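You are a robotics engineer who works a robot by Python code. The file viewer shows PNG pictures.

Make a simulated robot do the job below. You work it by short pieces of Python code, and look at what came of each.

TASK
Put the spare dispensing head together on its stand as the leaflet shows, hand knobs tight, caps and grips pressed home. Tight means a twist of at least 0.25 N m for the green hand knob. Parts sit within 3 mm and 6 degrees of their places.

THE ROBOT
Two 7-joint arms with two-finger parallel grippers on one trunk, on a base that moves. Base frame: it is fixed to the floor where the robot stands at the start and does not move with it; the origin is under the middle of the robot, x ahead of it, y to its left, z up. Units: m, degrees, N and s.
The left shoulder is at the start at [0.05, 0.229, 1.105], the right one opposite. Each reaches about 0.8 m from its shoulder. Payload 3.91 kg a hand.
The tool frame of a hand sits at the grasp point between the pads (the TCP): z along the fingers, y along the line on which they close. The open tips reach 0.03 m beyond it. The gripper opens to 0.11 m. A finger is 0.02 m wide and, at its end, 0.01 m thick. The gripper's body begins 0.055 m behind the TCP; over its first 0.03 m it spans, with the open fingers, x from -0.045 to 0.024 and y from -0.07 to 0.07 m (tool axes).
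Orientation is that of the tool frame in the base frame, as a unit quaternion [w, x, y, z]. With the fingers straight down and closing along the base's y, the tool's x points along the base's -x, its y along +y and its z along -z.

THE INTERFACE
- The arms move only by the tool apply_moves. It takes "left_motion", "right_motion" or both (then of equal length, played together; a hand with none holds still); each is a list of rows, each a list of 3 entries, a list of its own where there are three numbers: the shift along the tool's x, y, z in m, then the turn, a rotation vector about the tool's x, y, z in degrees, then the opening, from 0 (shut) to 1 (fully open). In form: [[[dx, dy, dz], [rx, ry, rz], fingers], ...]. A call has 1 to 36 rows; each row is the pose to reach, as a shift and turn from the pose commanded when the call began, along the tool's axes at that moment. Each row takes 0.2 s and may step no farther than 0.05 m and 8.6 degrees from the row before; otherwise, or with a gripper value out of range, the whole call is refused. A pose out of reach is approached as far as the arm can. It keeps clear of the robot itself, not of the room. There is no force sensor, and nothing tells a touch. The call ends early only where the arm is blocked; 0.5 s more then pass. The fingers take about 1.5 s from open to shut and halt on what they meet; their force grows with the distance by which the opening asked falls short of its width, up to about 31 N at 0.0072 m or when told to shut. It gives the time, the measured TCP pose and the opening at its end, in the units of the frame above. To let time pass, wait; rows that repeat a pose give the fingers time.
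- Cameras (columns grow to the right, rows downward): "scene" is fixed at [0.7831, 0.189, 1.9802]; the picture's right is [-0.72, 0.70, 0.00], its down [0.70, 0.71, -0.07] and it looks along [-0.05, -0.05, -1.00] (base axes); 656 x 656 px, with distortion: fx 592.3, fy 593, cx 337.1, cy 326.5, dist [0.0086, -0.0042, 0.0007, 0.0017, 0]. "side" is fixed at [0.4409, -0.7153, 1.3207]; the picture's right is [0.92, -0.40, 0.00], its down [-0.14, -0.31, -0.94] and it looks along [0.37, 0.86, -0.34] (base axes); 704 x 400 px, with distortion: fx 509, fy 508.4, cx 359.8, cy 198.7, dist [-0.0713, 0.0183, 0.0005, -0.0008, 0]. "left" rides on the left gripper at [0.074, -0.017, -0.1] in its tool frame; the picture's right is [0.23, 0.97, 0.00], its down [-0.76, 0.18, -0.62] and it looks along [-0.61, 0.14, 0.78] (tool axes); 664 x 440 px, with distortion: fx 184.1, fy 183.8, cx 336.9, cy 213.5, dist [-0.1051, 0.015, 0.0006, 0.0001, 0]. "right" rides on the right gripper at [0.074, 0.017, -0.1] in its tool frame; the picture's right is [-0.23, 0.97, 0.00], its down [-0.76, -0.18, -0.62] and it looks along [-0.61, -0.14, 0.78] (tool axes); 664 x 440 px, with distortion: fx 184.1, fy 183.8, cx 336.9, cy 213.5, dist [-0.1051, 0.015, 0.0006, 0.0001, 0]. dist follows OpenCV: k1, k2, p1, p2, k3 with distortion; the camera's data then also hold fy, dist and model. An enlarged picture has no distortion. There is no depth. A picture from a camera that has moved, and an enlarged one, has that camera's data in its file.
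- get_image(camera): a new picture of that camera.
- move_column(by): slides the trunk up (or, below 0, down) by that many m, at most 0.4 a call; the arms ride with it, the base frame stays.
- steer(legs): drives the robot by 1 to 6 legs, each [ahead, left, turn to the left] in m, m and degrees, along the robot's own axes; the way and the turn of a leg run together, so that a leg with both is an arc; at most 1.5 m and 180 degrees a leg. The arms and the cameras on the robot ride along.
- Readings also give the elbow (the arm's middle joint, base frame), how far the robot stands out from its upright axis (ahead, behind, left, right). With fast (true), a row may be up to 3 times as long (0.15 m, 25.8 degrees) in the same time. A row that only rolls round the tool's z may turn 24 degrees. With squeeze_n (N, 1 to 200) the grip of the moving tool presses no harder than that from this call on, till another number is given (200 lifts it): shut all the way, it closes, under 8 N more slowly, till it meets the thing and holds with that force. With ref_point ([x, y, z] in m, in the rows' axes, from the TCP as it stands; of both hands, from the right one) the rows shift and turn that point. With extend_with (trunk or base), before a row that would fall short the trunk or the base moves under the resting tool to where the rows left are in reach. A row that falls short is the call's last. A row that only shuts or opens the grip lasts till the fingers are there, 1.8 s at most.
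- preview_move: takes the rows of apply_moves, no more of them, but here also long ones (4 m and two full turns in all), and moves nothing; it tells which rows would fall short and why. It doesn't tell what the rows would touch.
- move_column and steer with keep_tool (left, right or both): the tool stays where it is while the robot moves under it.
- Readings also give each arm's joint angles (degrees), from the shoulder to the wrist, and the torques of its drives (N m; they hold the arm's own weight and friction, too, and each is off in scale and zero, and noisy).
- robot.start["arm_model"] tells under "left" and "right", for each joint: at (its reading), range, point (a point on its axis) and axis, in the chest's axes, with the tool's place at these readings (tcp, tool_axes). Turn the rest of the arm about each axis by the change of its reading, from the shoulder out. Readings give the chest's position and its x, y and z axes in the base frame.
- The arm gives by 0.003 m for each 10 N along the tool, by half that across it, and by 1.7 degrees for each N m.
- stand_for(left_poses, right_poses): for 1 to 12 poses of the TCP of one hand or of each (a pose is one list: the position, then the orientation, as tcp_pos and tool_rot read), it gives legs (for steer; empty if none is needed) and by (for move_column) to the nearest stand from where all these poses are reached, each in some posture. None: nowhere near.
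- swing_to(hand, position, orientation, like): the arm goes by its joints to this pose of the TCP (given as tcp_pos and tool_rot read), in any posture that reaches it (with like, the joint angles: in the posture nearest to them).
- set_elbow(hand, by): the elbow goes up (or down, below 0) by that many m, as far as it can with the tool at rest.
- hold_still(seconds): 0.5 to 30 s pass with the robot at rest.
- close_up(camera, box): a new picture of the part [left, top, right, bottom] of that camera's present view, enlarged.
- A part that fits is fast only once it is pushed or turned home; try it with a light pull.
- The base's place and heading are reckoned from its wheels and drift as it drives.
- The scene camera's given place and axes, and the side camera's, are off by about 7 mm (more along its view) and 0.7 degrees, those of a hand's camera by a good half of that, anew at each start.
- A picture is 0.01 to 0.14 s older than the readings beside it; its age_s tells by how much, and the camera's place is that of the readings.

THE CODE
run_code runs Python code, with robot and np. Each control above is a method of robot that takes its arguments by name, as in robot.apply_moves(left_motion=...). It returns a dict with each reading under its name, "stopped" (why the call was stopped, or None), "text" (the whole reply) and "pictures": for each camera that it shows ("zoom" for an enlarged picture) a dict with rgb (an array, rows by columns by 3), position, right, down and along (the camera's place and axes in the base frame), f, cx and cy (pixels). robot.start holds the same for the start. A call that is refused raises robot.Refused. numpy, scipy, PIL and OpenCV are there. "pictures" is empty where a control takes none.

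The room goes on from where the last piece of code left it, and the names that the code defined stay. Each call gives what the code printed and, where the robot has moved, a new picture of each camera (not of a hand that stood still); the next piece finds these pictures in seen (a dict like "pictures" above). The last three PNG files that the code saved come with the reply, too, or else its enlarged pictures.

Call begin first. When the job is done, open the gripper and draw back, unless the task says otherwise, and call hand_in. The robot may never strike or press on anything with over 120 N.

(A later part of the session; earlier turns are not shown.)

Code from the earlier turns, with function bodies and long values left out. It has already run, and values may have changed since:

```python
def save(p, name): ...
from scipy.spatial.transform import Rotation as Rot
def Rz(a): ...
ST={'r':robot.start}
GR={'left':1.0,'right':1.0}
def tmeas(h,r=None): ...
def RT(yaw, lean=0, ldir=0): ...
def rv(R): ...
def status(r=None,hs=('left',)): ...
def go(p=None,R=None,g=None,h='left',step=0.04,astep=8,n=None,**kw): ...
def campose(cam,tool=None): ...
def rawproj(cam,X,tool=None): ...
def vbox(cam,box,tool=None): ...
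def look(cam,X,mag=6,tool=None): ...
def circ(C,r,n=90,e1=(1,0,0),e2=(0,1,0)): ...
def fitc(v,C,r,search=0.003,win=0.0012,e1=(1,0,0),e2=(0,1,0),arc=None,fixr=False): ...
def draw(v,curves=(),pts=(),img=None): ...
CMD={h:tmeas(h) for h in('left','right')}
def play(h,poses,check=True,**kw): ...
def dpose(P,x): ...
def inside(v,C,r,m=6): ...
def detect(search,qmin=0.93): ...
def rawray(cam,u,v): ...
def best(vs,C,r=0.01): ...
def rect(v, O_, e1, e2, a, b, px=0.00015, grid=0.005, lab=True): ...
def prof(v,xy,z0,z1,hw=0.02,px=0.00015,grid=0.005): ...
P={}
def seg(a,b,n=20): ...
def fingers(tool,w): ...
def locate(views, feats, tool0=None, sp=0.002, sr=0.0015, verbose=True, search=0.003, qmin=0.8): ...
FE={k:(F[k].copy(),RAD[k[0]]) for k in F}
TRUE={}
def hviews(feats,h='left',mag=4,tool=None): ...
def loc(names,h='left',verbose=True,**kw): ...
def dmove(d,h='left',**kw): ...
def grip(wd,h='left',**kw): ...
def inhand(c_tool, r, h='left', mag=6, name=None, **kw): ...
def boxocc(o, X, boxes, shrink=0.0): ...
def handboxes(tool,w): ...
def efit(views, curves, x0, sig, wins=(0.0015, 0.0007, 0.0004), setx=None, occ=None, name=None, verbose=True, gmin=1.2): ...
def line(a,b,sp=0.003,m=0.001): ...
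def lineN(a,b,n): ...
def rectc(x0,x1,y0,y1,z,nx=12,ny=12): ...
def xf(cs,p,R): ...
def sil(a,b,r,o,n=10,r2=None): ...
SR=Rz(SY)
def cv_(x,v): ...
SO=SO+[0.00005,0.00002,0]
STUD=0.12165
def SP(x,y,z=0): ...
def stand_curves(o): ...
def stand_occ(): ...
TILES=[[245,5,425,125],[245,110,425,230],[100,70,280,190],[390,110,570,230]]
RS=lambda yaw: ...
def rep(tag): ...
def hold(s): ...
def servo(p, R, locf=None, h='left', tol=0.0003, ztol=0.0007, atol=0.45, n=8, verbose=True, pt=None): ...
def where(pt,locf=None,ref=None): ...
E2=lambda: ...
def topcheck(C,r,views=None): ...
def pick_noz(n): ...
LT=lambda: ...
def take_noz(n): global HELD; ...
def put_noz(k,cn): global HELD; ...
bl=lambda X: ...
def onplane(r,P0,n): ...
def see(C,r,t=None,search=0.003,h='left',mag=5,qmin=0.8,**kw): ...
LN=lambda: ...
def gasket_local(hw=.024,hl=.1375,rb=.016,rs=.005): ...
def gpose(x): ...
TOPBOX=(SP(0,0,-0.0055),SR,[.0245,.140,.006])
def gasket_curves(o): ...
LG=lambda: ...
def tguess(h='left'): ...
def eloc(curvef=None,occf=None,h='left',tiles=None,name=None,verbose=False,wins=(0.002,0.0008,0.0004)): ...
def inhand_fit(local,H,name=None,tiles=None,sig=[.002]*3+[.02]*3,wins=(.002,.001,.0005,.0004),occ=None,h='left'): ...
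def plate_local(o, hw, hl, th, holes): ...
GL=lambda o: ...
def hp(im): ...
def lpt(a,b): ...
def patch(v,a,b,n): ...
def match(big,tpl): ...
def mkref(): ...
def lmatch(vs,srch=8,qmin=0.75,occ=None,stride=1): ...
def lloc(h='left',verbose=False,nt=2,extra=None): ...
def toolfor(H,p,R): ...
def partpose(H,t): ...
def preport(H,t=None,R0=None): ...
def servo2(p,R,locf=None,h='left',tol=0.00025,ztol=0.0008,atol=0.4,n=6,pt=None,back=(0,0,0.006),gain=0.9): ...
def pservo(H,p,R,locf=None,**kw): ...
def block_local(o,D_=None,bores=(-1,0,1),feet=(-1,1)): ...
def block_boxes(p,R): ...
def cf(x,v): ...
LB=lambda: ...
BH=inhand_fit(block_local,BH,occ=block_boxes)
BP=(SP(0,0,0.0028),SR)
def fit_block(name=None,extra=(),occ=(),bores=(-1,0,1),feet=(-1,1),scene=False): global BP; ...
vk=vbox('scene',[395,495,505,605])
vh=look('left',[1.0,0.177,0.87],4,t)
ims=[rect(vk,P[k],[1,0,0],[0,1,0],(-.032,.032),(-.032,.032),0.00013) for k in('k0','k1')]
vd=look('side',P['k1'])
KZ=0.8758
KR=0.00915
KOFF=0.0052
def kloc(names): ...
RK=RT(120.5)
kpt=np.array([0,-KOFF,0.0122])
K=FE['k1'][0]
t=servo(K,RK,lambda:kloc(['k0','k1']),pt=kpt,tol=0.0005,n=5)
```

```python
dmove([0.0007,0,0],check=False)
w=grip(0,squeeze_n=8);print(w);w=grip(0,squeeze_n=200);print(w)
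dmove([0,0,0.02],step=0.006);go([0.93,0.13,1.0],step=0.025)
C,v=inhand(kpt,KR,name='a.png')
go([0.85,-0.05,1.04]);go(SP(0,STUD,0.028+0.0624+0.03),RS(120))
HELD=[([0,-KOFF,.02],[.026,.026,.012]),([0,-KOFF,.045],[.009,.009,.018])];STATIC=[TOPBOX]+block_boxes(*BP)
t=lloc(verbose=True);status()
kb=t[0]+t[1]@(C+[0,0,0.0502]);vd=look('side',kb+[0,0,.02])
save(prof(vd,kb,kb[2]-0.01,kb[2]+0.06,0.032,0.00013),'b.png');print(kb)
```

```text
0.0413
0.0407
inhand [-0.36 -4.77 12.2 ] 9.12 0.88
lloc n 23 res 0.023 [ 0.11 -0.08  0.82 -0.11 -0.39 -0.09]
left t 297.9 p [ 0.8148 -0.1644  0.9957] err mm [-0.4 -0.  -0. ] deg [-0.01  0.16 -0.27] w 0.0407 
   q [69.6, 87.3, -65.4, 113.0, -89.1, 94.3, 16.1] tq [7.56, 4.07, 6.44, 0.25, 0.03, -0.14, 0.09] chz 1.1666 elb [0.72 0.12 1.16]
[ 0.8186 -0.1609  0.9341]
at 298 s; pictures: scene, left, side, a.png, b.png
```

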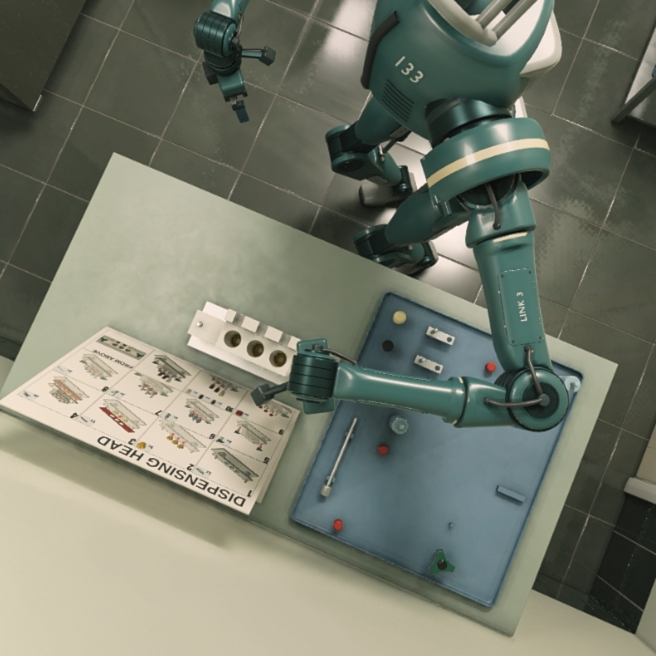

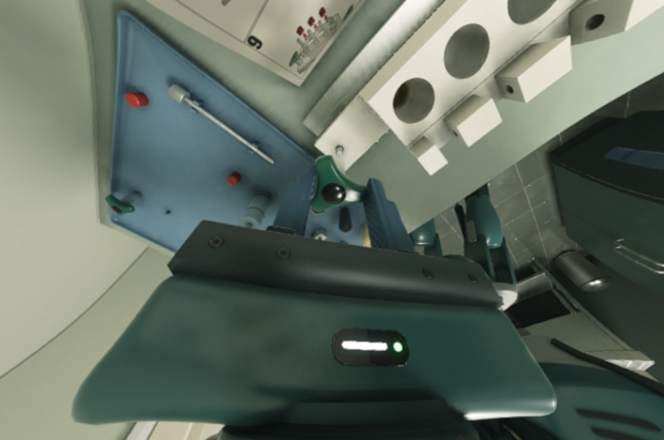

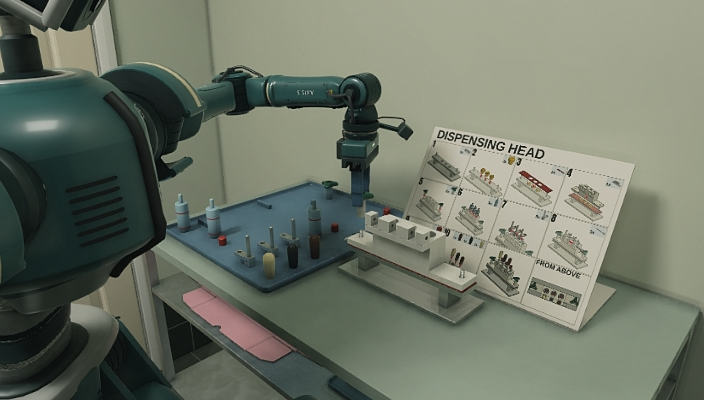

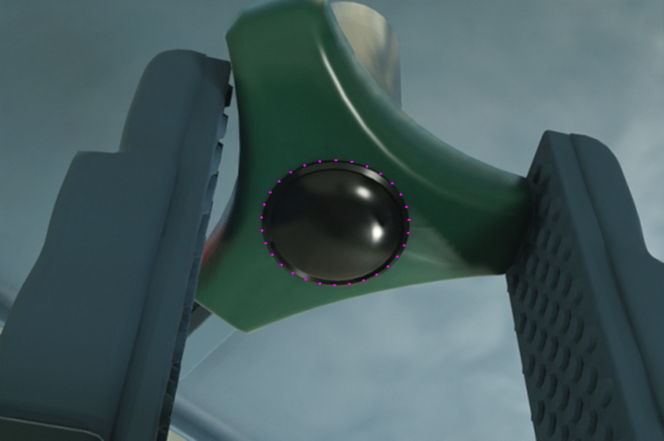

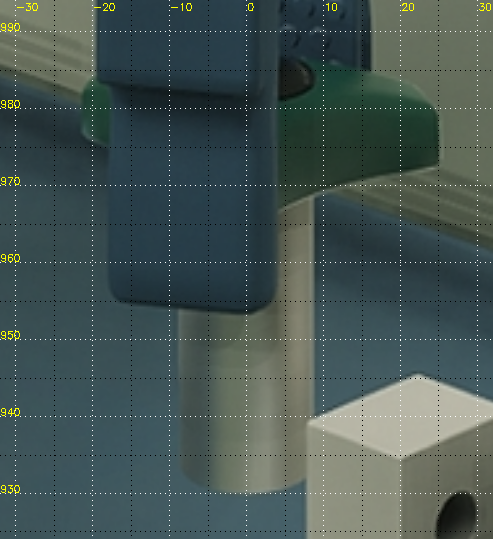

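```python
BVIS=dict(bores=(-1,0,1),feet=(-1,1));XOCC=[]
def bloc(name=None,tiles=None,verbose=False):
    t0=tguess();X=np.vstack(xf(block_local((campose('left',t0)[0]-BP[0])@BP[1],**BVIS),*BP));o,R=campose('left',t0)
    if tiles is None:
        w=ST['r']['left_gripper_width'];Y=(X-o)@R;Q,_=rawproj('left',X,t0)
        ok=(Y[:,2]>0.03)&(np.hypot(Y[:,0],Y[:,1])<1.8*Y[:,2])&~boxocc(o,X,handboxes(t0,w)+block_boxes(*BP));wt=ok*1.0;tiles=[];bw,bh=180,120
        for k in range(2):
            cand=[(x,y) for x in range(40,450,15) for y in range(0,200,12)]
            sc=[wt[(Q[:,0]>x+4)&(Q[:,0]<x+bw-4)&(Q[:,1]>y+4)&(Q[:,1]<y+bh-4)].sum() for x,y in cand]
            if max(sc)<=8:break
            x,y=cand[int(np.argmax(sc))];tiles.append([x,y,x+bw,y+bh]);wt[(Q[:,0]>x)&(Q[:,0]<x+bw)&(Q[:,1]>y)&(Q[:,1]<y+bh)]=0
        if not tiles: print('bloc: block not in view');TRUE['left']=t0;return t0
    return eloc(lambda o:xf(block_local((o-BP[0])@BP[1],**BVIS),*BP),lambda:block_boxes(*BP)+XOCC,tiles=tiles,name=name,verbose=verbose)
BVIS['feet']=()
t1=lloc();t2=bloc(verbose=True);print((t1[0]-t2[0])*1e3,rv(t1[1]@t2[1].T))
def knob_local(o):  # origin: bottom of the stem, z up
    return [circ((0,0,0.0502),KR,40)]+sil((0,0,0.002),(0,0,0.028),0.00875,o,14)
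def knob_boxes(p,R,lobe=(0,1,0)):
    B=[(p+R@[0,0,.042],R,[.012,.012,.006])]
    for a in(0,120,240):
        Rl=R@Rz(a);B.append((p+Rl@[0,.0125,.042],Rl,[.009,.0135,.006]))
    return B
KH=(C+[0,0,0.0502],np.diag([-1.,1,-1]))
def fit_knob(KH,t,name=None):
    vs=[look('left',t[0]+t[1]@[0,-KOFF,.035],5,t),look('side',t[0]+t[1]@[0,0,.04])];w=ST['r']['left_gripper_width']
    def W_(x):
        c=KH[0]+KH[1]@[0,0,.042];Rr=Rot.from_rotvec(x[3:]).as_matrix();H=(c+x[:3]+Rr@(KH[0]-c),Rr@KH[1]);return H
    p0=partpose(KH,t)
    x=efit(vs,lambda x,v:xf(knob_local((v.pose()[0]-p0[0])@p0[1]),*partpose(W_(x),t)),np.zeros(6),[.001,.001,.0003,.01,.01,1e-4],wins=(.001,.0005,.0004),occ=lambda x,v:handboxes(t,w)+knob_boxes(*p0)+block_boxes(*BP),name=name)
    return W_(x)
KH=fit_knob(KH,t2,'a.png');print(KH)
kb=KH[0]
go(SP(0,STUD,0.034)-RS(120)@kb,RS(120),step=0.01)
t=servo(SP(0,STUD,0.031),RS(120),bloc,pt=kb,tol=0.0003,atol=0.6);where(kb,bloc,[0,STUD,0])
vd=look('side',SP(0,STUD,.04));save(prof(vd,SP(0,STUD),SO[2]+0.01,SO[2]+0.07,0.032,0.00013),'b.png')
```

```text
efit n 430 inl 0.71 x [-0.12 -0.04  0.25  0.63 -0.5   0.03] sd [0.06 0.03 0.08 0.56 0.54 0.38]
[ 0.1985 -0.0028  0.1638] [-0.0586  0.0131 -0.0034]
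efit n 79 inl 0.73 x [ -0.03   0.13   0.3  -13.27  12.08  -0.  ] sd [0.04 0.03 0.08 1.2  1.57 0.1 ]
(array([ 0.0001, -0.0041,  0.0627]), array([[-0.9999, -0.0001, -0.0121],
       [ 0.0001,  0.9999, -0.0133],
       [ 0.0121, -0.0133, -0.9998]]))
 servo 1.26 0.71 0.42 0.49 0.73 0.66 0.35 0.41 0.39 -> left [ 0.39 -0.02  0.51] [ 0.11 -0.05  0.22]
 at [-0.38  0.02 30.49] true-cmd [-1.29  0.99 -0.42] tilt [-0.12  0.05 -0.22] tq [6.7, 4.05, 6.22, 0.01]
at 302 s; pictures: scene, left, side, a.png, b.png
```

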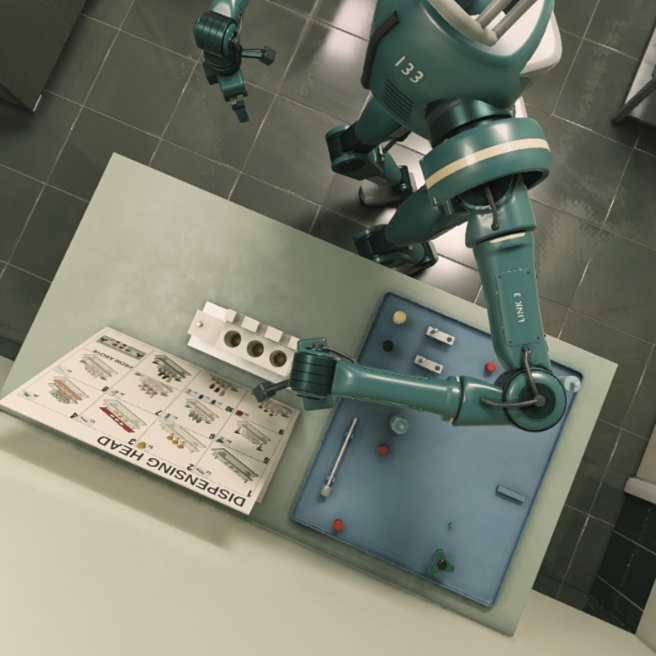

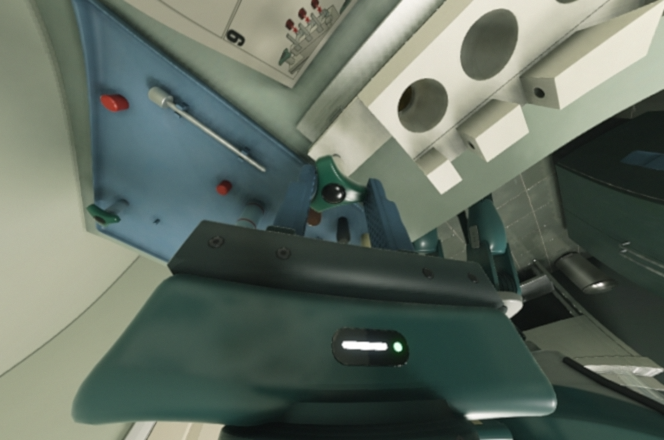

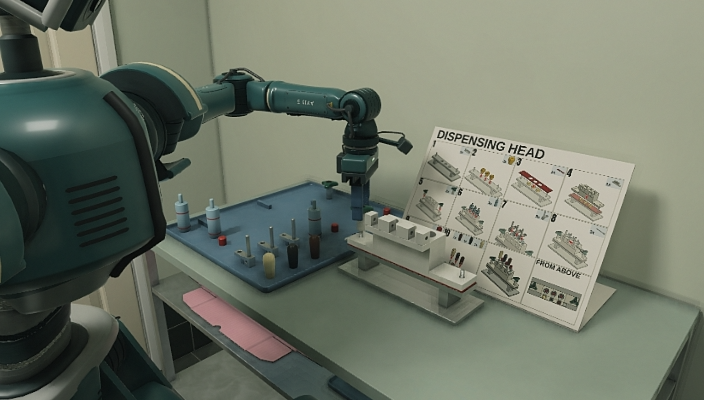

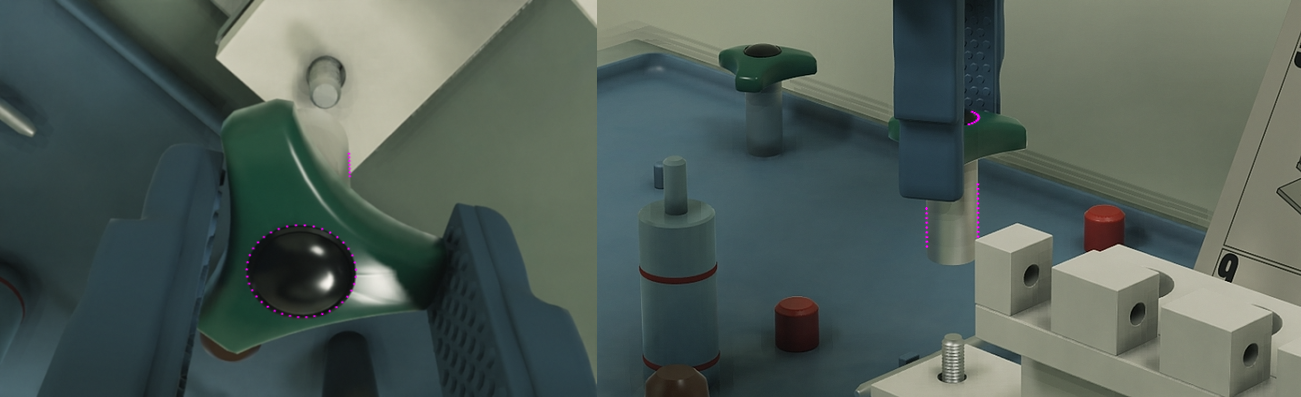

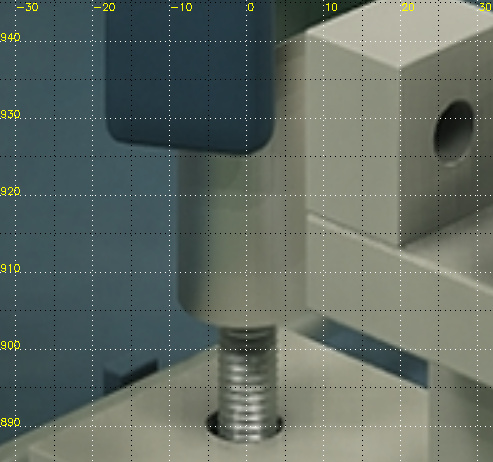

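```python
def kwhere(s_,kb,locf=bloc):
    t=locf();X=(t[0]+t[1]@kb-SO)@SR-[0,s_*STUD,0];c=(CMD['left'][0]+CMD['left'][1]@kb-SO)@SR-[0,s_*STUD,0]
    yaw=np.degrees(np.arctan2(-t[1][0,1],t[1][1,1]));a=rv(t[1]@CMD['left'][1].T)
    print(' knob',np.round(X*1e3,2),'t-c',np.round((X-c)*1e3,1),'yaw %.1f'%yaw,'rot',np.round(a,2),'tq',ST['r']['left_joint torques'],'w',ST['r']['left_gripper_width']);return X,X-c
for i in range(9):
    dmove([0,0,-0.002],check=False);X,d=kwhere(1,kb)
    if d[2]>0.0015:break
inhand(kpt,KR)
vd=look('side',SP(0,STUD,.04));save(prof(vd,SP(0,STUD),SO[2]+0.01,SO[2]+0.07,0.032,0.00013),'b.png')
```

```text
knob [-0.23  0.26 27.99] t-c [-1.1  1.2 -0.9] yaw 120.4 rot [-0.01  0.1  -0.27] tq [7.18, 3.99, 6.42, 0.16, -0.08, -0.12, 0.11] w 0.0407
 knob [-0.16  0.14 26.  ] t-c [-1.1  1.1 -0.9] yaw 120.4 rot [-0.06  0.08 -0.28] tq [6.72, 4.01, 6.18, 0.15, -0.08, -0.15, 0.11] w 0.0407
 knob [-0.05 -0.   24.02] t-c [-0.9  1.  -0.9] yaw 120.4 rot [-0.08  0.05 -0.29] tq [6.94, 3.99, 6.23, 0.32, -0.12, -0.09, 0.14] w 0.0407
 knob [ 0.38 -0.85 22.75] t-c [-0.5  0.1 -0.2] yaw 120.4 rot [-0.03  0.13 -0.32] tq [6.83, 4.13, 6.15, 0.11, -0.16, -0.13, 0.16] w 0.0407
 knob [ 0.04 -0.13 20.82] t-c [-0.9  0.9 -0.1] yaw 120.4 rot [-0.09  0.06 -0.29] tq [6.65, 5.17, 6.23, 0.41, -0.05, -0.12, 0.05] w 0.0407
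 knob [-0.24 -0.76 18.8 ] t-c [-1.1  0.2 -0.1] yaw 120.3 rot [-0.01 -0.   -0.33] tq [7.03, 5.22, 6.52, 0.05, 0.06, -0.22, 0.02] w 0.0408
 knob [-0.21 -0.74 18.73] t-c [-1.1  0.2  1.8] yaw 120.4 rot [-0.09  0.05 -0.33] tq [5.49, 4.32, 4.98, -0.72, -0.66, -0.14, 0.12] w 0.0407
inhand [-0.08 -4.63 12.2 ] 9.13 0.89
at 306 s; pictures: scene, left, side, b.png
```

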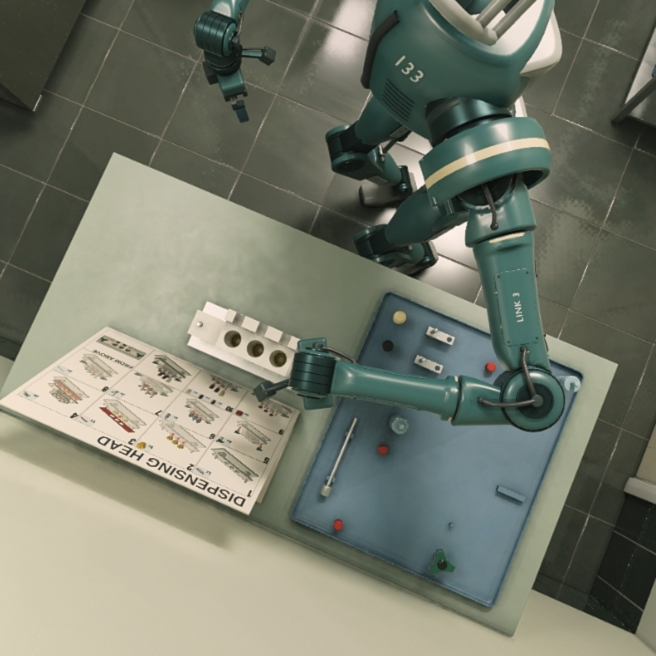

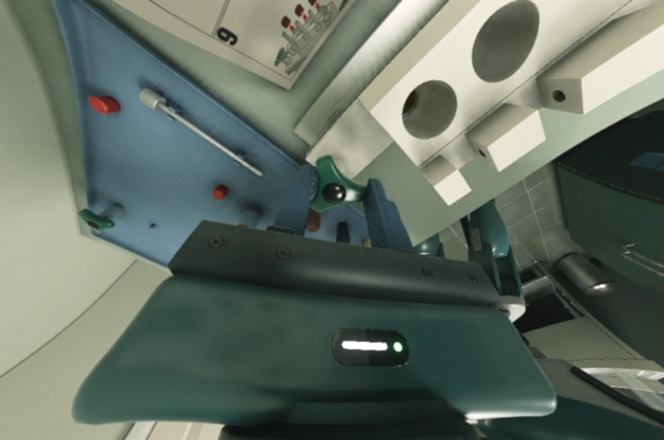

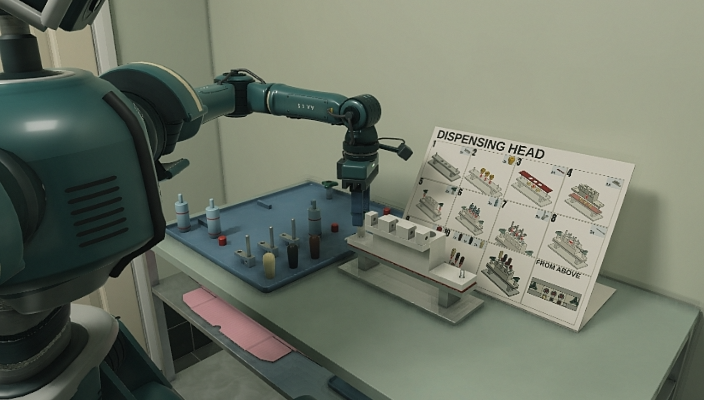

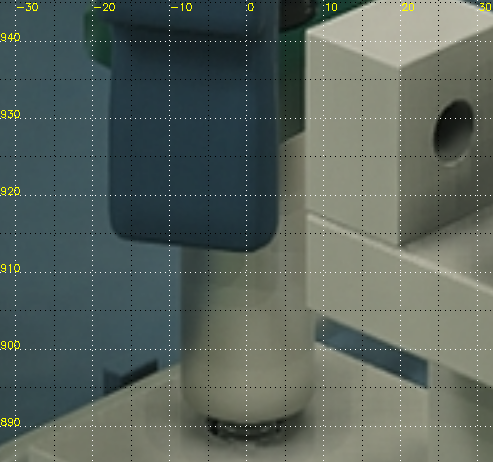

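```python
def turn(a,kb,dz=0,dxy=(0,0),astep=7):
    p0,R0=CMD['left'];c=p0+R0@kb;n=int(np.ceil(abs(a)/astep));ps=[]
    for i in range(1,n+1):
        R=Rz(a*i/n)@R0;ps.append((c+np.r_[dxy,dz]*i/n-R@kb,R,GR['left']))
    return play('left',ps)
kax=np.array([-0.0001,-0.0044,0.0627])
for i in range(8):
    turn(-20,kax,dz=-0.0001);X,d=kwhere(1,kax)
    if abs(ST['r']['left_joint torques'][6])>0.35:break
status();print(ST['r']["left joints allow a turn about the tool's z of"])
vd=look('side',SP(0,STUD,.04));save(prof(vd,SP(0,STUD),SO[2]+0.01,SO[2]+0.07,0.032,0.00013),'b.png')
```

```text
knob [-0.36 -0.46 18.59] t-c [-1.4  0.2  1.8] yaw 100.9 rot [-0.23  0.17  0.19] tq [6.0, 4.73, 5.61, -0.52, -0.58, -0.2, 0.05] w 0.0407
 knob [-0.34 -0.1  18.63] t-c [-1.4  0.5  1.9] yaw 81.0 rot [0.07 0.06 0.27] tq [5.72, 4.79, 5.37, -0.19, -0.6, -0.28, 0.04] w 0.0407
 knob [-0.36 -0.12 18.53] t-c [-1.4  0.5  1.9] yaw 60.9 rot [-0.05  0.1   0.26] tq [5.46, 4.88, 5.29, -0.23, -0.5, -0.23, 0.01] w 0.0407
 knob [-0.32 -0.01 18.56] t-c [-1.4  0.6  2.1] yaw 41.1 rot [-0.    0.02  0.37] tq [5.82, 4.59, 5.33, -0.51, -0.47, -0.54, 0.02] w 0.0407
 knob [-0.47  0.17 18.62] t-c [-1.5  0.8  2.2] yaw 20.8 rot [0.01 0.1  0.08] tq [6.07, 4.86, 5.9, -0.73, -0.66, -0.5, 0.05] w 0.0407
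 knob [-0.45  0.4  18.67] t-c [-1.5  1.   2.4] yaw 1.0 rot [0.09 0.08 0.34] tq [5.65, 4.59, 5.48, 0.08, -0.38, -0.5, 0.04] w 0.0407
 knob [-0.39  0.61 18.61] t-c [-1.5  1.2  2.4] yaw -19.1 rot [0.18 0.1  0.22] tq [5.89, 4.41, 5.92, -0.11, -0.61, -1.01, 0.04] w 0.0407
 knob [-0.28  0.79 18.63] t-c [-1.3  1.4  2.5] yaw -39.2 rot [0.22 0.14 0.07] tq [6.24, 4.31, 6.11, -0.42, -0.69, -0.97, 0.06] w 0.0407
left t 313.7 p [ 0.8176 -0.1601  0.9576] err mm [-1.4  1.5  3.5] deg [0.22 0.14 0.14] w 0.0407 
   q [60.0, 87.5, -63.1, 112.2, -92.2, 87.8, -144.6] tq [6.24, 4.31, 6.11, -0.42, -0.69, -0.97, 0.06] chz 1.1676 elb [0.72 0.12 1.16]
[20.0, -310.0]
at 314 s; pictures: scene, left, side, b.png
```

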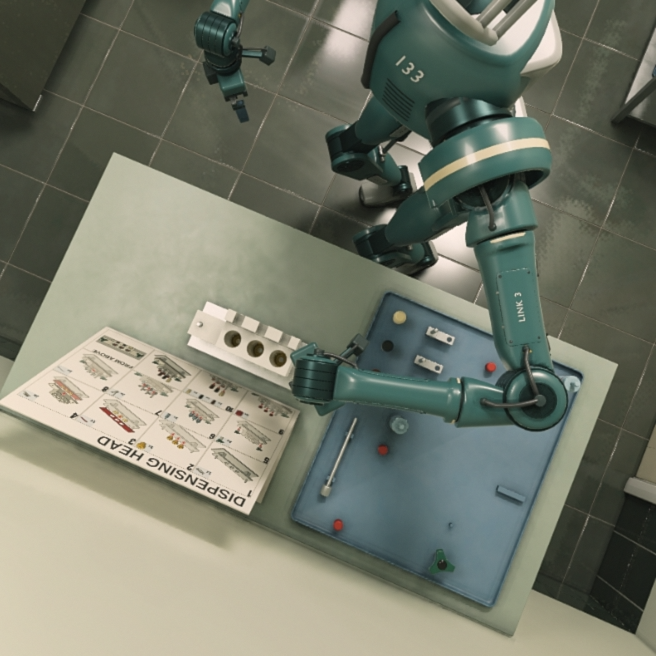

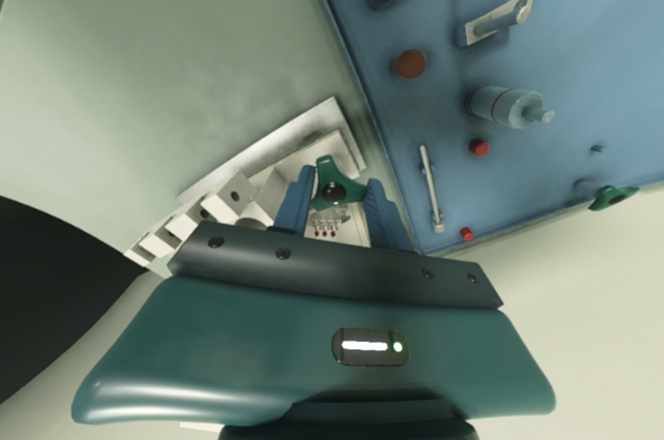

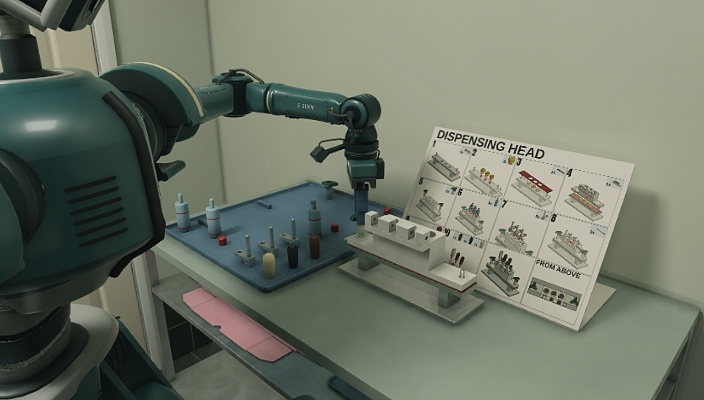

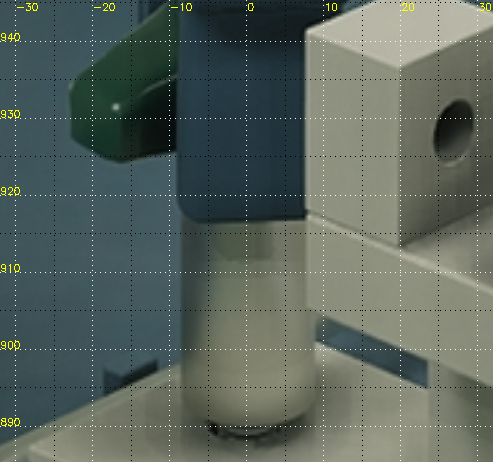

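```python
def knob_z(s_,z0,name=None):
    C=SP(0,s_*STUD,z0);v=look('side',C);o=v.pose()[0];a0=np.degrees(np.arctan2(o[1]-C[1],o[0]-C[0]))
    cs=lambda x,v:[np.array([C+[0.0082*np.cos(a),0.0082*np.sin(a),x[0]] for a in np.radians(np.linspace(a0-50,a0+50,30))])]
    x=efit([v],cs,[0],[.003],wins=(.001,.0005),verbose=False,name=name);return round((z0+x[0])*1e3,2)
print(knob_z(1,0.0182,'a.png'))
def regrip(s_,a,kb,zk):
    grip(0.050);dmove([0,0,0.028],step=0.01,check=False)
    p0,R0=CMD['left'];c=p0+R0@kb;R=Rz(a)@R0;n=int(np.ceil(abs(a)/8))
    play('left',[(c-Rz(a*i/n)@R0@kb,Rz(a*i/n)@R0,GR['left']) for i in range(1,n+1)])
    t=bloc();yaw=np.degrees(np.arctan2(-R[0,1],R[1,1]));R=RT(yaw)
    t=servo(SP(0,s_*STUD,zk+0.026),R,bloc,pt=kb,tol=0.0006,atol=0.6,n=3)
    return t
t=regrip(1,240,kax,0.0184)
C=SP(0,STUD,0.0184+0.0502);vh=look('left',C,5,t);vd=look('side',C)
Ch,_,q=fitc(vh,C,KR,search=0.002);print((Ch-C)*1e3,q)
save(vh.img,'b.png');save(prof(vd,C,SO[2]+0.01,SO[2]+0.08,0.032,0.00013),'c.png');print(knob_z(1,0.0182));status()
```

```text
18.53
 servo 1.28 0.49 -> left [ 0.2  -0.45  0.14] [ 0.1  -0.12 -0.24]
[-0.0565  0.1731  0.    ] 1.0
18.51
left t 322.4 p [ 0.8174 -0.168   0.9814] err mm [-0.6  0.1 -0.7] deg [-0.23  0.12  0.14] w 0.0496 
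   q [55.8, 86.0, -53.3, 112.2, -90.9, 93.0, 96.3] tq [6.73, 6.23, 6.17, 0.38, -0.04, -0.09, 0.1] chz 1.1671 elb [0.72 0.12 1.16]
at 322 s; pictures: scene, left, side, a.png, b.png, c.png
```

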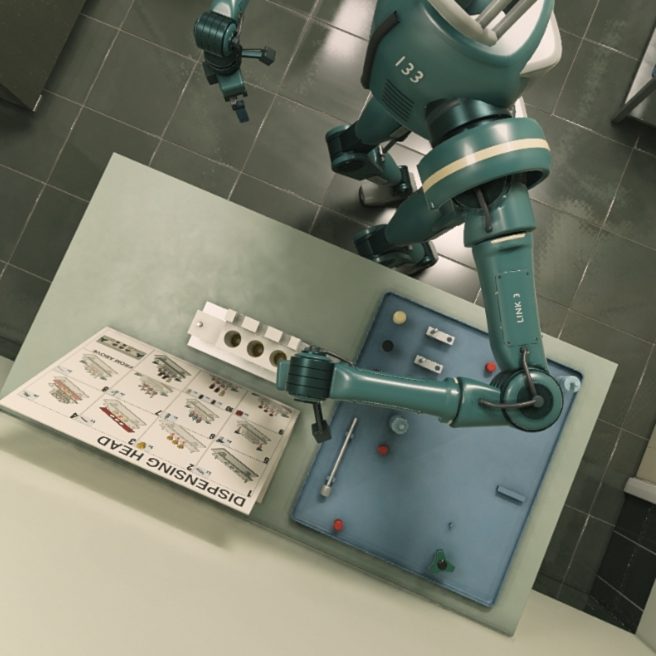

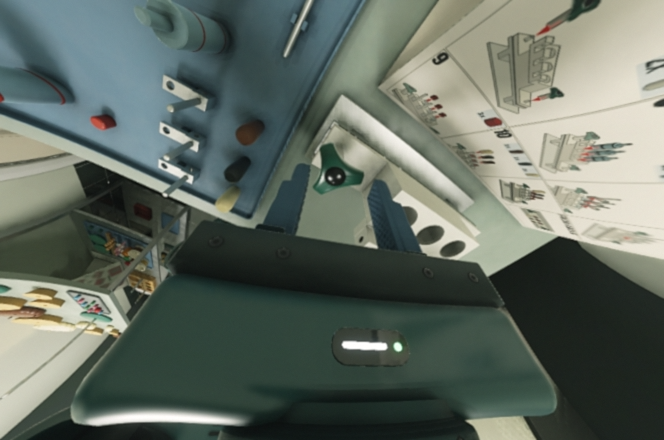

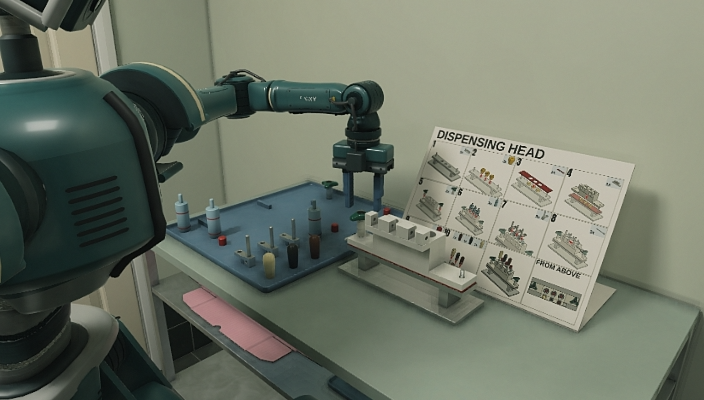

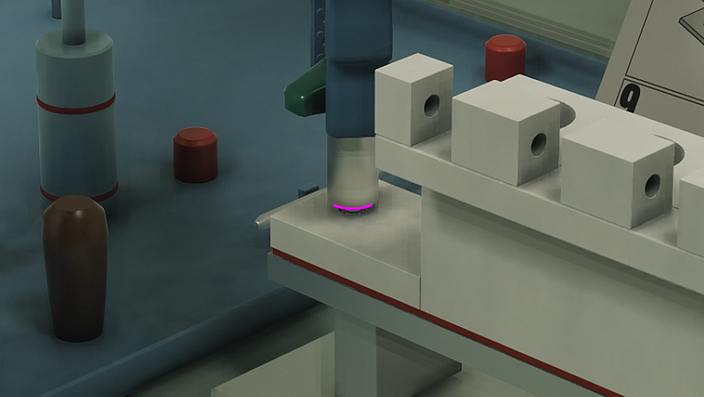

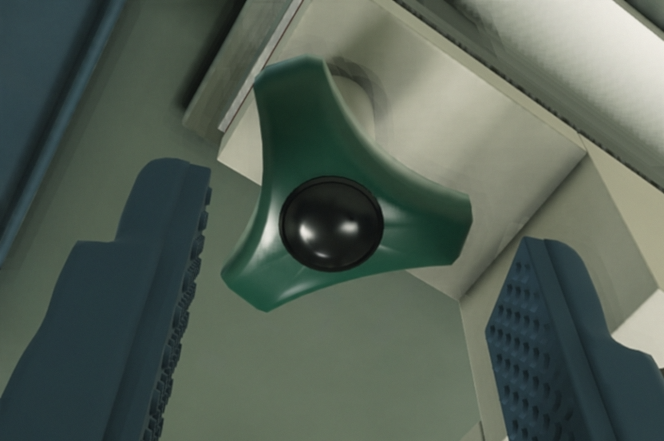

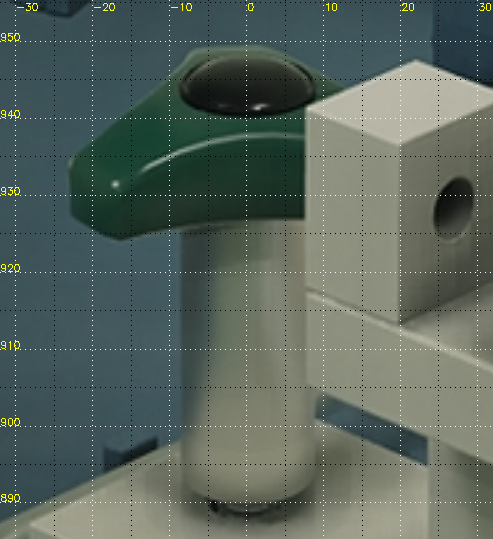

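```python
def seat(s_,kb,zk,push=0.0015):
    R=CMD['left'][1];yaw=np.degrees(np.arctan2(-R[0,1],R[1,1]))
    dmove([0,0,-0.026],step=0.008,check=False);servo(SP(0,s_*STUD,zk),RT(yaw),bloc,pt=kb,tol=0.0005,atol=0.7,n=3)
    print('w',grip(0,squeeze_n=200));dmove([0,0,-push],check=False)
def screw(s_,kb,total,zk,step=30,lim=0.3):
    done=0
    while done<total:
        a=min(step,total-done);turn(-a,kb,dz=-KP*a/360);done+=a
        tq=ST['r']['left_joint torques'];z=knob_z(s_,zk-KP*a/360/1);zk=z/1e3
        p,R=tguess();print(done,'z',z,'tq',tq,'lag',np.round(rv(R@CMD['left'][1].T),2),'dz',round((p-CMD['left'][0])[2]*1e3,1),'w',ST['r']['left_gripper_width'])
        if abs(tq[6]-0.08)>lim:print('torque');break
    return zk,done
KP=0.0006
seat(1,kax,0.0185);zk,dn=screw(1,kax,240,0.0185)
```

```text
servo 0.74 0.22 -> left [ 0.22  0.   -0.07] [ 0.16 -0.12 -0.2 ]
w 0.0408
30 z 18.4 tq [6.28, 6.48, 5.7, 0.23, -0.23, -0.26, 0.07] lag [-0.05  0.25  0.26] dz 1.2 w 0.0408
60 z 18.21 tq [5.18, 7.12, 4.97, -0.1, -0.47, 0.36, 0.02] lag [ 0.02  0.26 -0.09] dz 2.7 w 0.0408
90 z 18.05 tq [5.7, 6.58, 4.92, -0.36, -0.53, 0.0, 0.03] lag [ 0.08  0.24 -0.06] dz 1.9 w 0.0408
120 z 17.95 tq [5.49, 6.67, 5.07, -0.34, -0.43, -0.16, 0.03] lag [ 0.1   0.06 -0.11] dz 1.8 w 0.0408
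150 z 17.85 tq [6.03, 5.43, 5.67, -0.44, -0.53, -0.66, 0.07] lag [ 0.14 -0.08 -0.01] dz 1.2 w 0.0408
180 z 17.76 tq [5.89, 6.34, 5.95, -0.3, -0.45, -0.6, 0.05] lag [ 0.23 -0.12 -0.  ] dz 2.9 w 0.0408
210 z 17.68 tq [6.06, 6.1, 5.8, -0.2, -0.36, -0.44, 0.04] lag [ 0.22 -0.06  0.03] dz 1.2 w 0.0408
240 z 17.6 tq [5.75, 6.69, 5.35, 0.52, 0.0, -0.36, 0.05] lag [-0.12 -0.2   0.14] dz 1.3 w 0.0408
at 336 s; pictures: scene, left, side, 1154_zoom.png, 1157_zoom.png, 1160_zoom.png
```

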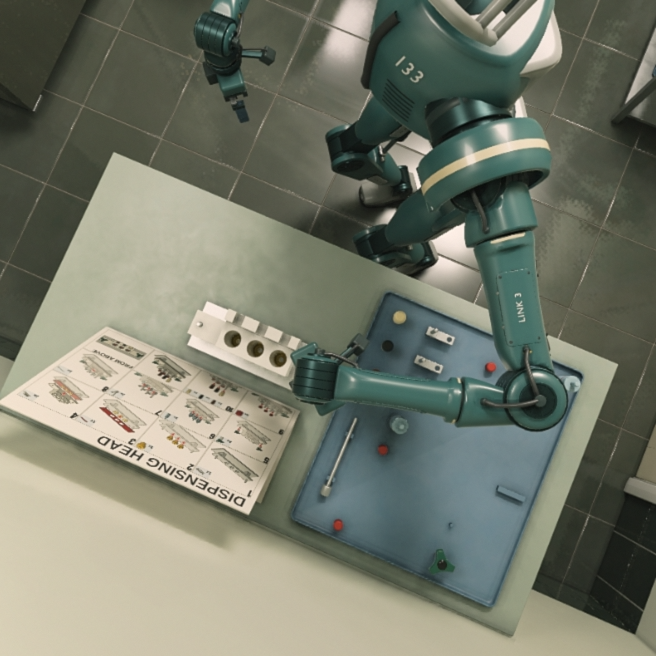

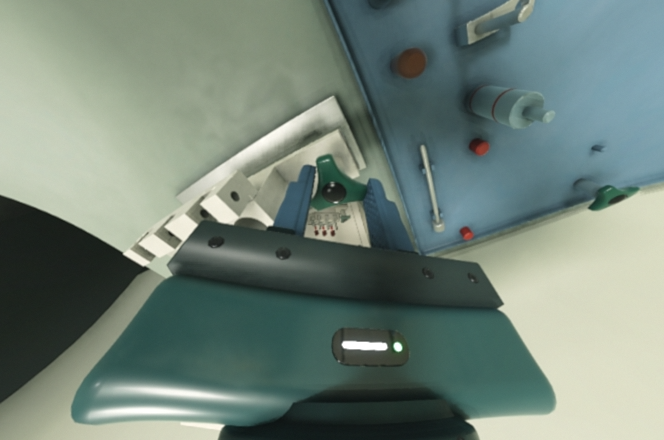

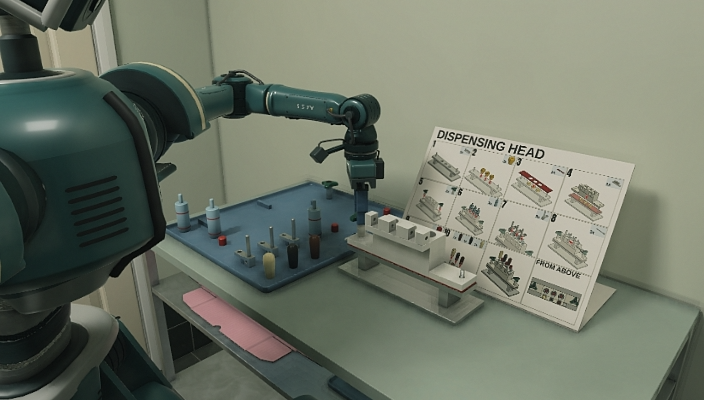

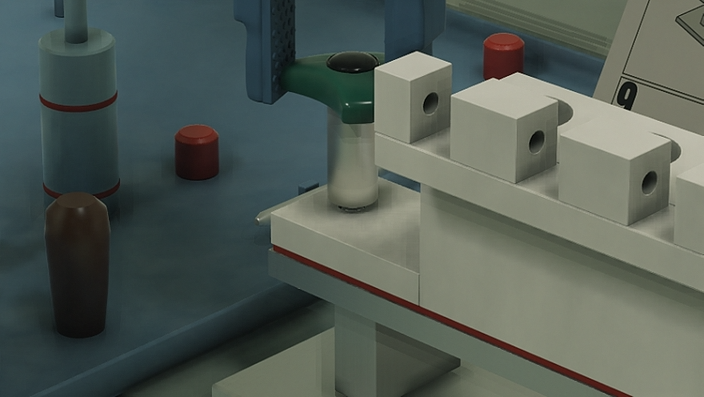

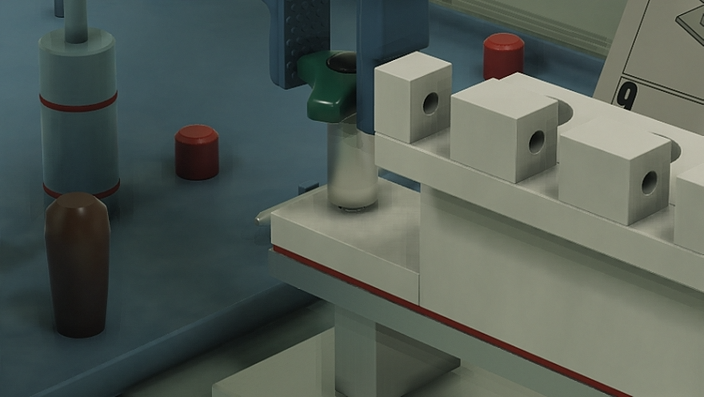

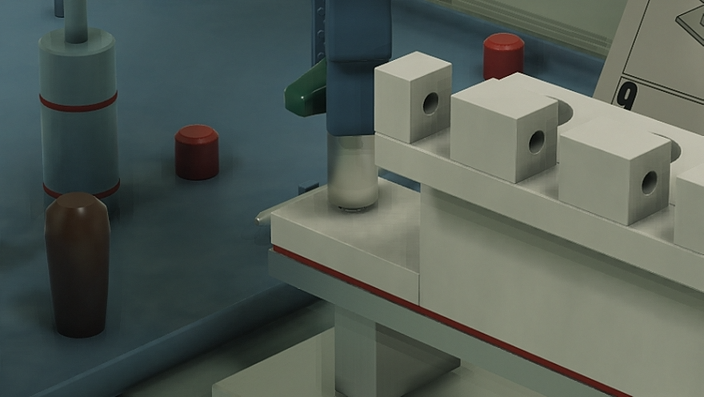

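```python
def tiny(): save(np.zeros((8,8,3),np.uint8),'z.png')
KP=0.00125
def screw(s_,kb,total,zk,lim=0.17,fine=0.0157):
    done=0;log=[];last=0
    while done<total-1e-6:
        a=min(4 if zk<fine else 15,total-done);turn(-a,kb,dz=-KP*a/360,astep=7.6);done+=a;zk-=KP*a/360
        tq=ST['r']['left_joint torques'][6];log.append(tq)
        if done-last>=60 or tq<0.05-lim or done>=total:
            last=done;z=knob_z(s_,zk);p,R=tguess()
            print(done,'z',z,'(by pitch %.2f)'%(zk*1e3),'tq7',log,'tq56',ST['r']['left_joint torques'][4:6],'lag %.2f'%rv(R@CMD['left'][1].T)[2],'w',ST['r']['left_gripper_width']);log=[]
        if tq<0.05-lim or ST['r']['stopped']: print('torque');return zk,done,True
    return zk,done,False
zk=0.0176
for i in range(3):
    regrip(1,240,kax,zk);seat(1,kax,zk,push=0.001);zk,dn,tight=screw(1,kax,240,zk)
    if tight:break
tiny()
```

```text
servo 0.44 0.36 -> left [-0.2  -0.3  -0.57] [-0.17 -0.12 -0.12]
 servo 0.84 0.02 0.18 0.16 -> left [-0.15  0.05 -0.83] [-0.11 -0.09 -0.1 ]
w 0.0405
60 z 17.44 (by pitch 17.39) tq7 [0.02, 0.07, 0.03, 0.05] tq56 [0.09, -0.3] lag -0.09 w 0.0405
120 z 17.24 (by pitch 17.18) tq7 [0.05, 0.06, 0.03, 0.01] tq56 [-0.18, -0.81] lag 0.05 w 0.0405
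180 z 16.93 (by pitch 16.97) tq7 [0.04, 0.04, 0.06, 0.04] tq56 [-0.4, -1.33] lag -0.11 w 0.0405
240 z 16.69 (by pitch 16.77) tq7 [0.0, 0.04, 0.07, 0.06] tq56 [-0.17, -0.83] lag 0.02 w 0.0405
 servo 0.70 0.97 0.59 -> left [-0.35  0.47 -0.64] [ 0.11 -0.11  0.02]
 servo 0.30 0.12 -> left [-0.11 -0.04  0.2 ] [ 0.17 -0.07  0.02]
w 0.0403
60 z 16.55 (by pitch 16.56) tq7 [0.04, 0.05, 0.07, 0.04] tq56 [-0.49, -0.12] lag 0.02 w 0.0403
120 z 14.58 (by pitch 16.35) tq7 [0.04, 0.02, 0.06, 0.06] tq56 [-0.49, -0.01] lag 0.21 w 0.0403
180 z 14.71 (by pitch 16.14) tq7 [0.03, 0.08, 0.06, 0.03] tq56 [-0.43, -0.21] lag -0.11 w 0.0403
240 z 14.28 (by pitch 15.93) tq7 [0.02, 0.02, 0.06, 0.07] tq56 [-0.35, -0.76] lag -0.09 w 0.0403
 servo 0.42 0.59 -> left [-0.58 -0.07 -0.27] [ 0.17 -0.09  0.1 ]
 servo 0.89 0.81 0.46 -> left [-0.06  0.46  0.37] [ 0.27 -0.05  0.15]
w 0.0408
60 z 13.97 (by pitch 15.72) tq7 [0.03, 0.02, 0.06, 0.01] tq56 [-0.28, -0.09] lag 0.14 w 0.0408
123 z 13.85 (by pitch 15.51) tq7 [0.06, 0.02, 0.03, 0.02, 0.02, 0.02, 0.04, 0.04, 0.03, 0.04, 0.07, 0.04, 0.13] tq56 [-0.66, 0.33] lag -0.12 w 0.0408
183 z 15.27 (by pitch 15.30) tq7 [0.07, 0.04, 0.04, 0.05, 0.04, 0.05, 0.09, 0.02, 0.03, 0.05, 0.06, 0.07, 0.04, 0.06, 0.05] tq56 [-0.48, -0.34] lag -0.05 w 0.0408
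231 z 15.15 (by pitch 15.13) tq7 [0.04, 0.03, -0.01, 0.01, -0.05, -0.03, -0.01, -0.08, -0.08, -0.08, -0.08, -0.13] tq56 [-0.18, -0.35] lag 0.25 w 0.0408
torque
at 420 s; pictures: scene, left, side, z.png
```

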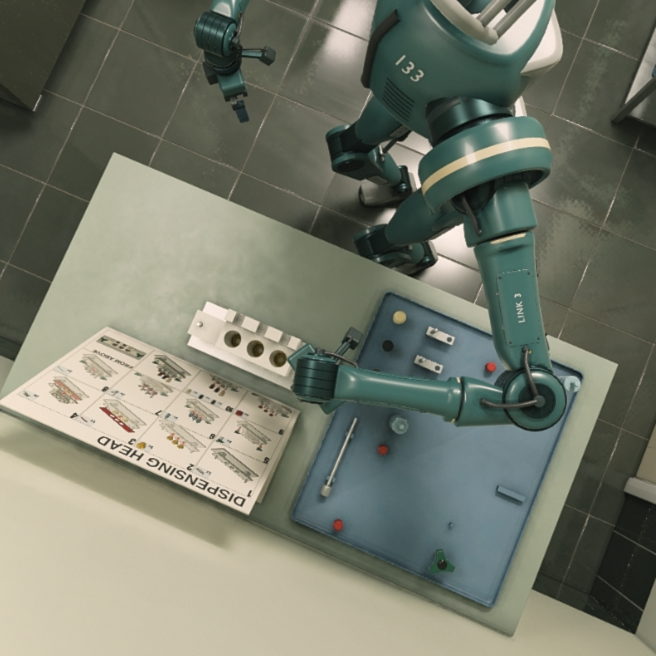

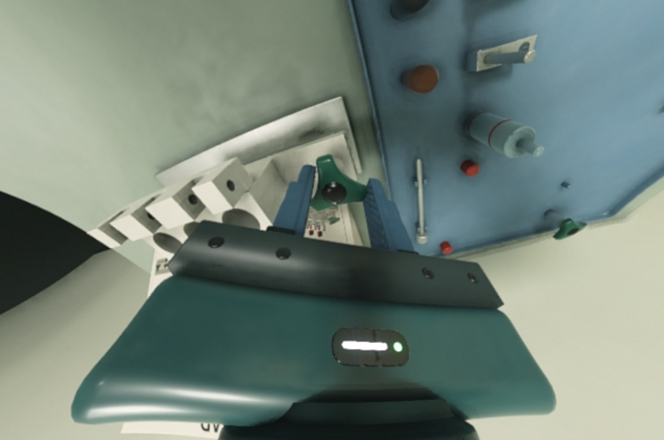

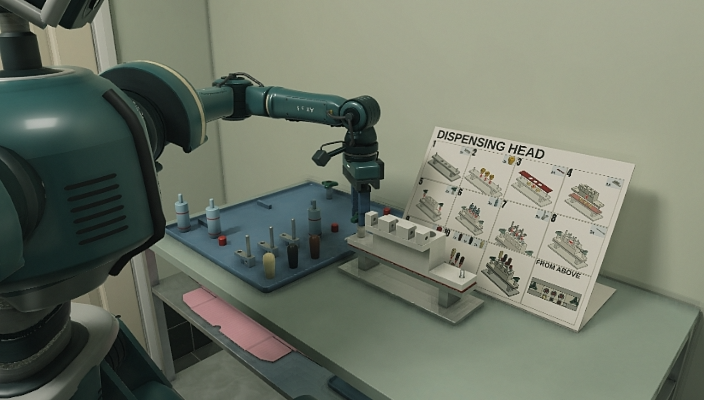

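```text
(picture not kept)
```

```python
def tq7(n=3):
    a=[ST['r']['left_joint torques'][6]]
    for i in range(n-1):
        go(check=False);a.append(ST['r']['left_joint torques'][6])
    return float(np.mean(a))
def tighten(s_,kb,zk,goal=0.45,maxa=130,zero=0.045):
    done=0;log=[]
    while done<maxa:
        turn(-4,kb,dz=-KP*4/360);done+=4;zk-=KP*4/360
        tq=zero-ST['r']['left_joint torques'][6];log.append(round(tq,2))
        if ST['r']['stopped'] or (len(log)>1 and (log[-1]+log[-2])/2>goal) or tq>goal+0.12:break
    print(done,log,'w',ST['r']['left_gripper_width'],'lag %.2f'%rv(tmeas('left')[1]@CMD['left'][1].T)[2]);return zk
regrip(1,120,kax,zk);seat(1,kax,zk,push=0.001);print('tq at grip',tq7(4))
zk=tighten(1,kax,zk,goal=0.32)
fit_block()
inhand(kpt,KR,name='a.png')
```

```text
servo 0.29 0.41 -> left [-0.41  0.01 -0.36] [ 0.03 -0.04  0.1 ]
 servo 0.84 0.29 0.54 0.62 -> left [ 0.46  0.42 -0.21] [-0.04  0.01  0.09]
w 0.0406
tq at grip 0.12
52 [0.21, 0.2, 0.21, 0.21, 0.26, 0.24, 0.28, 0.28, 0.26, 0.26, 0.26, 0.32, 0.33] w 0.0407 lag 0.64
efit n 855 inl 0.71 x [ 0.12 -0.01 -0.12 -0.54  0.61 -0.72] sd [0.02 0.02 0.01 0.14 0.19 0.19]
block [-0.16  0.15  2.66] [ 0.04 -0.08  0.06]
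inhand [ 0.19 -4.79 12.2 ] 8.77 0.68
at 437 s; pictures: scene, left, side, a.png
```

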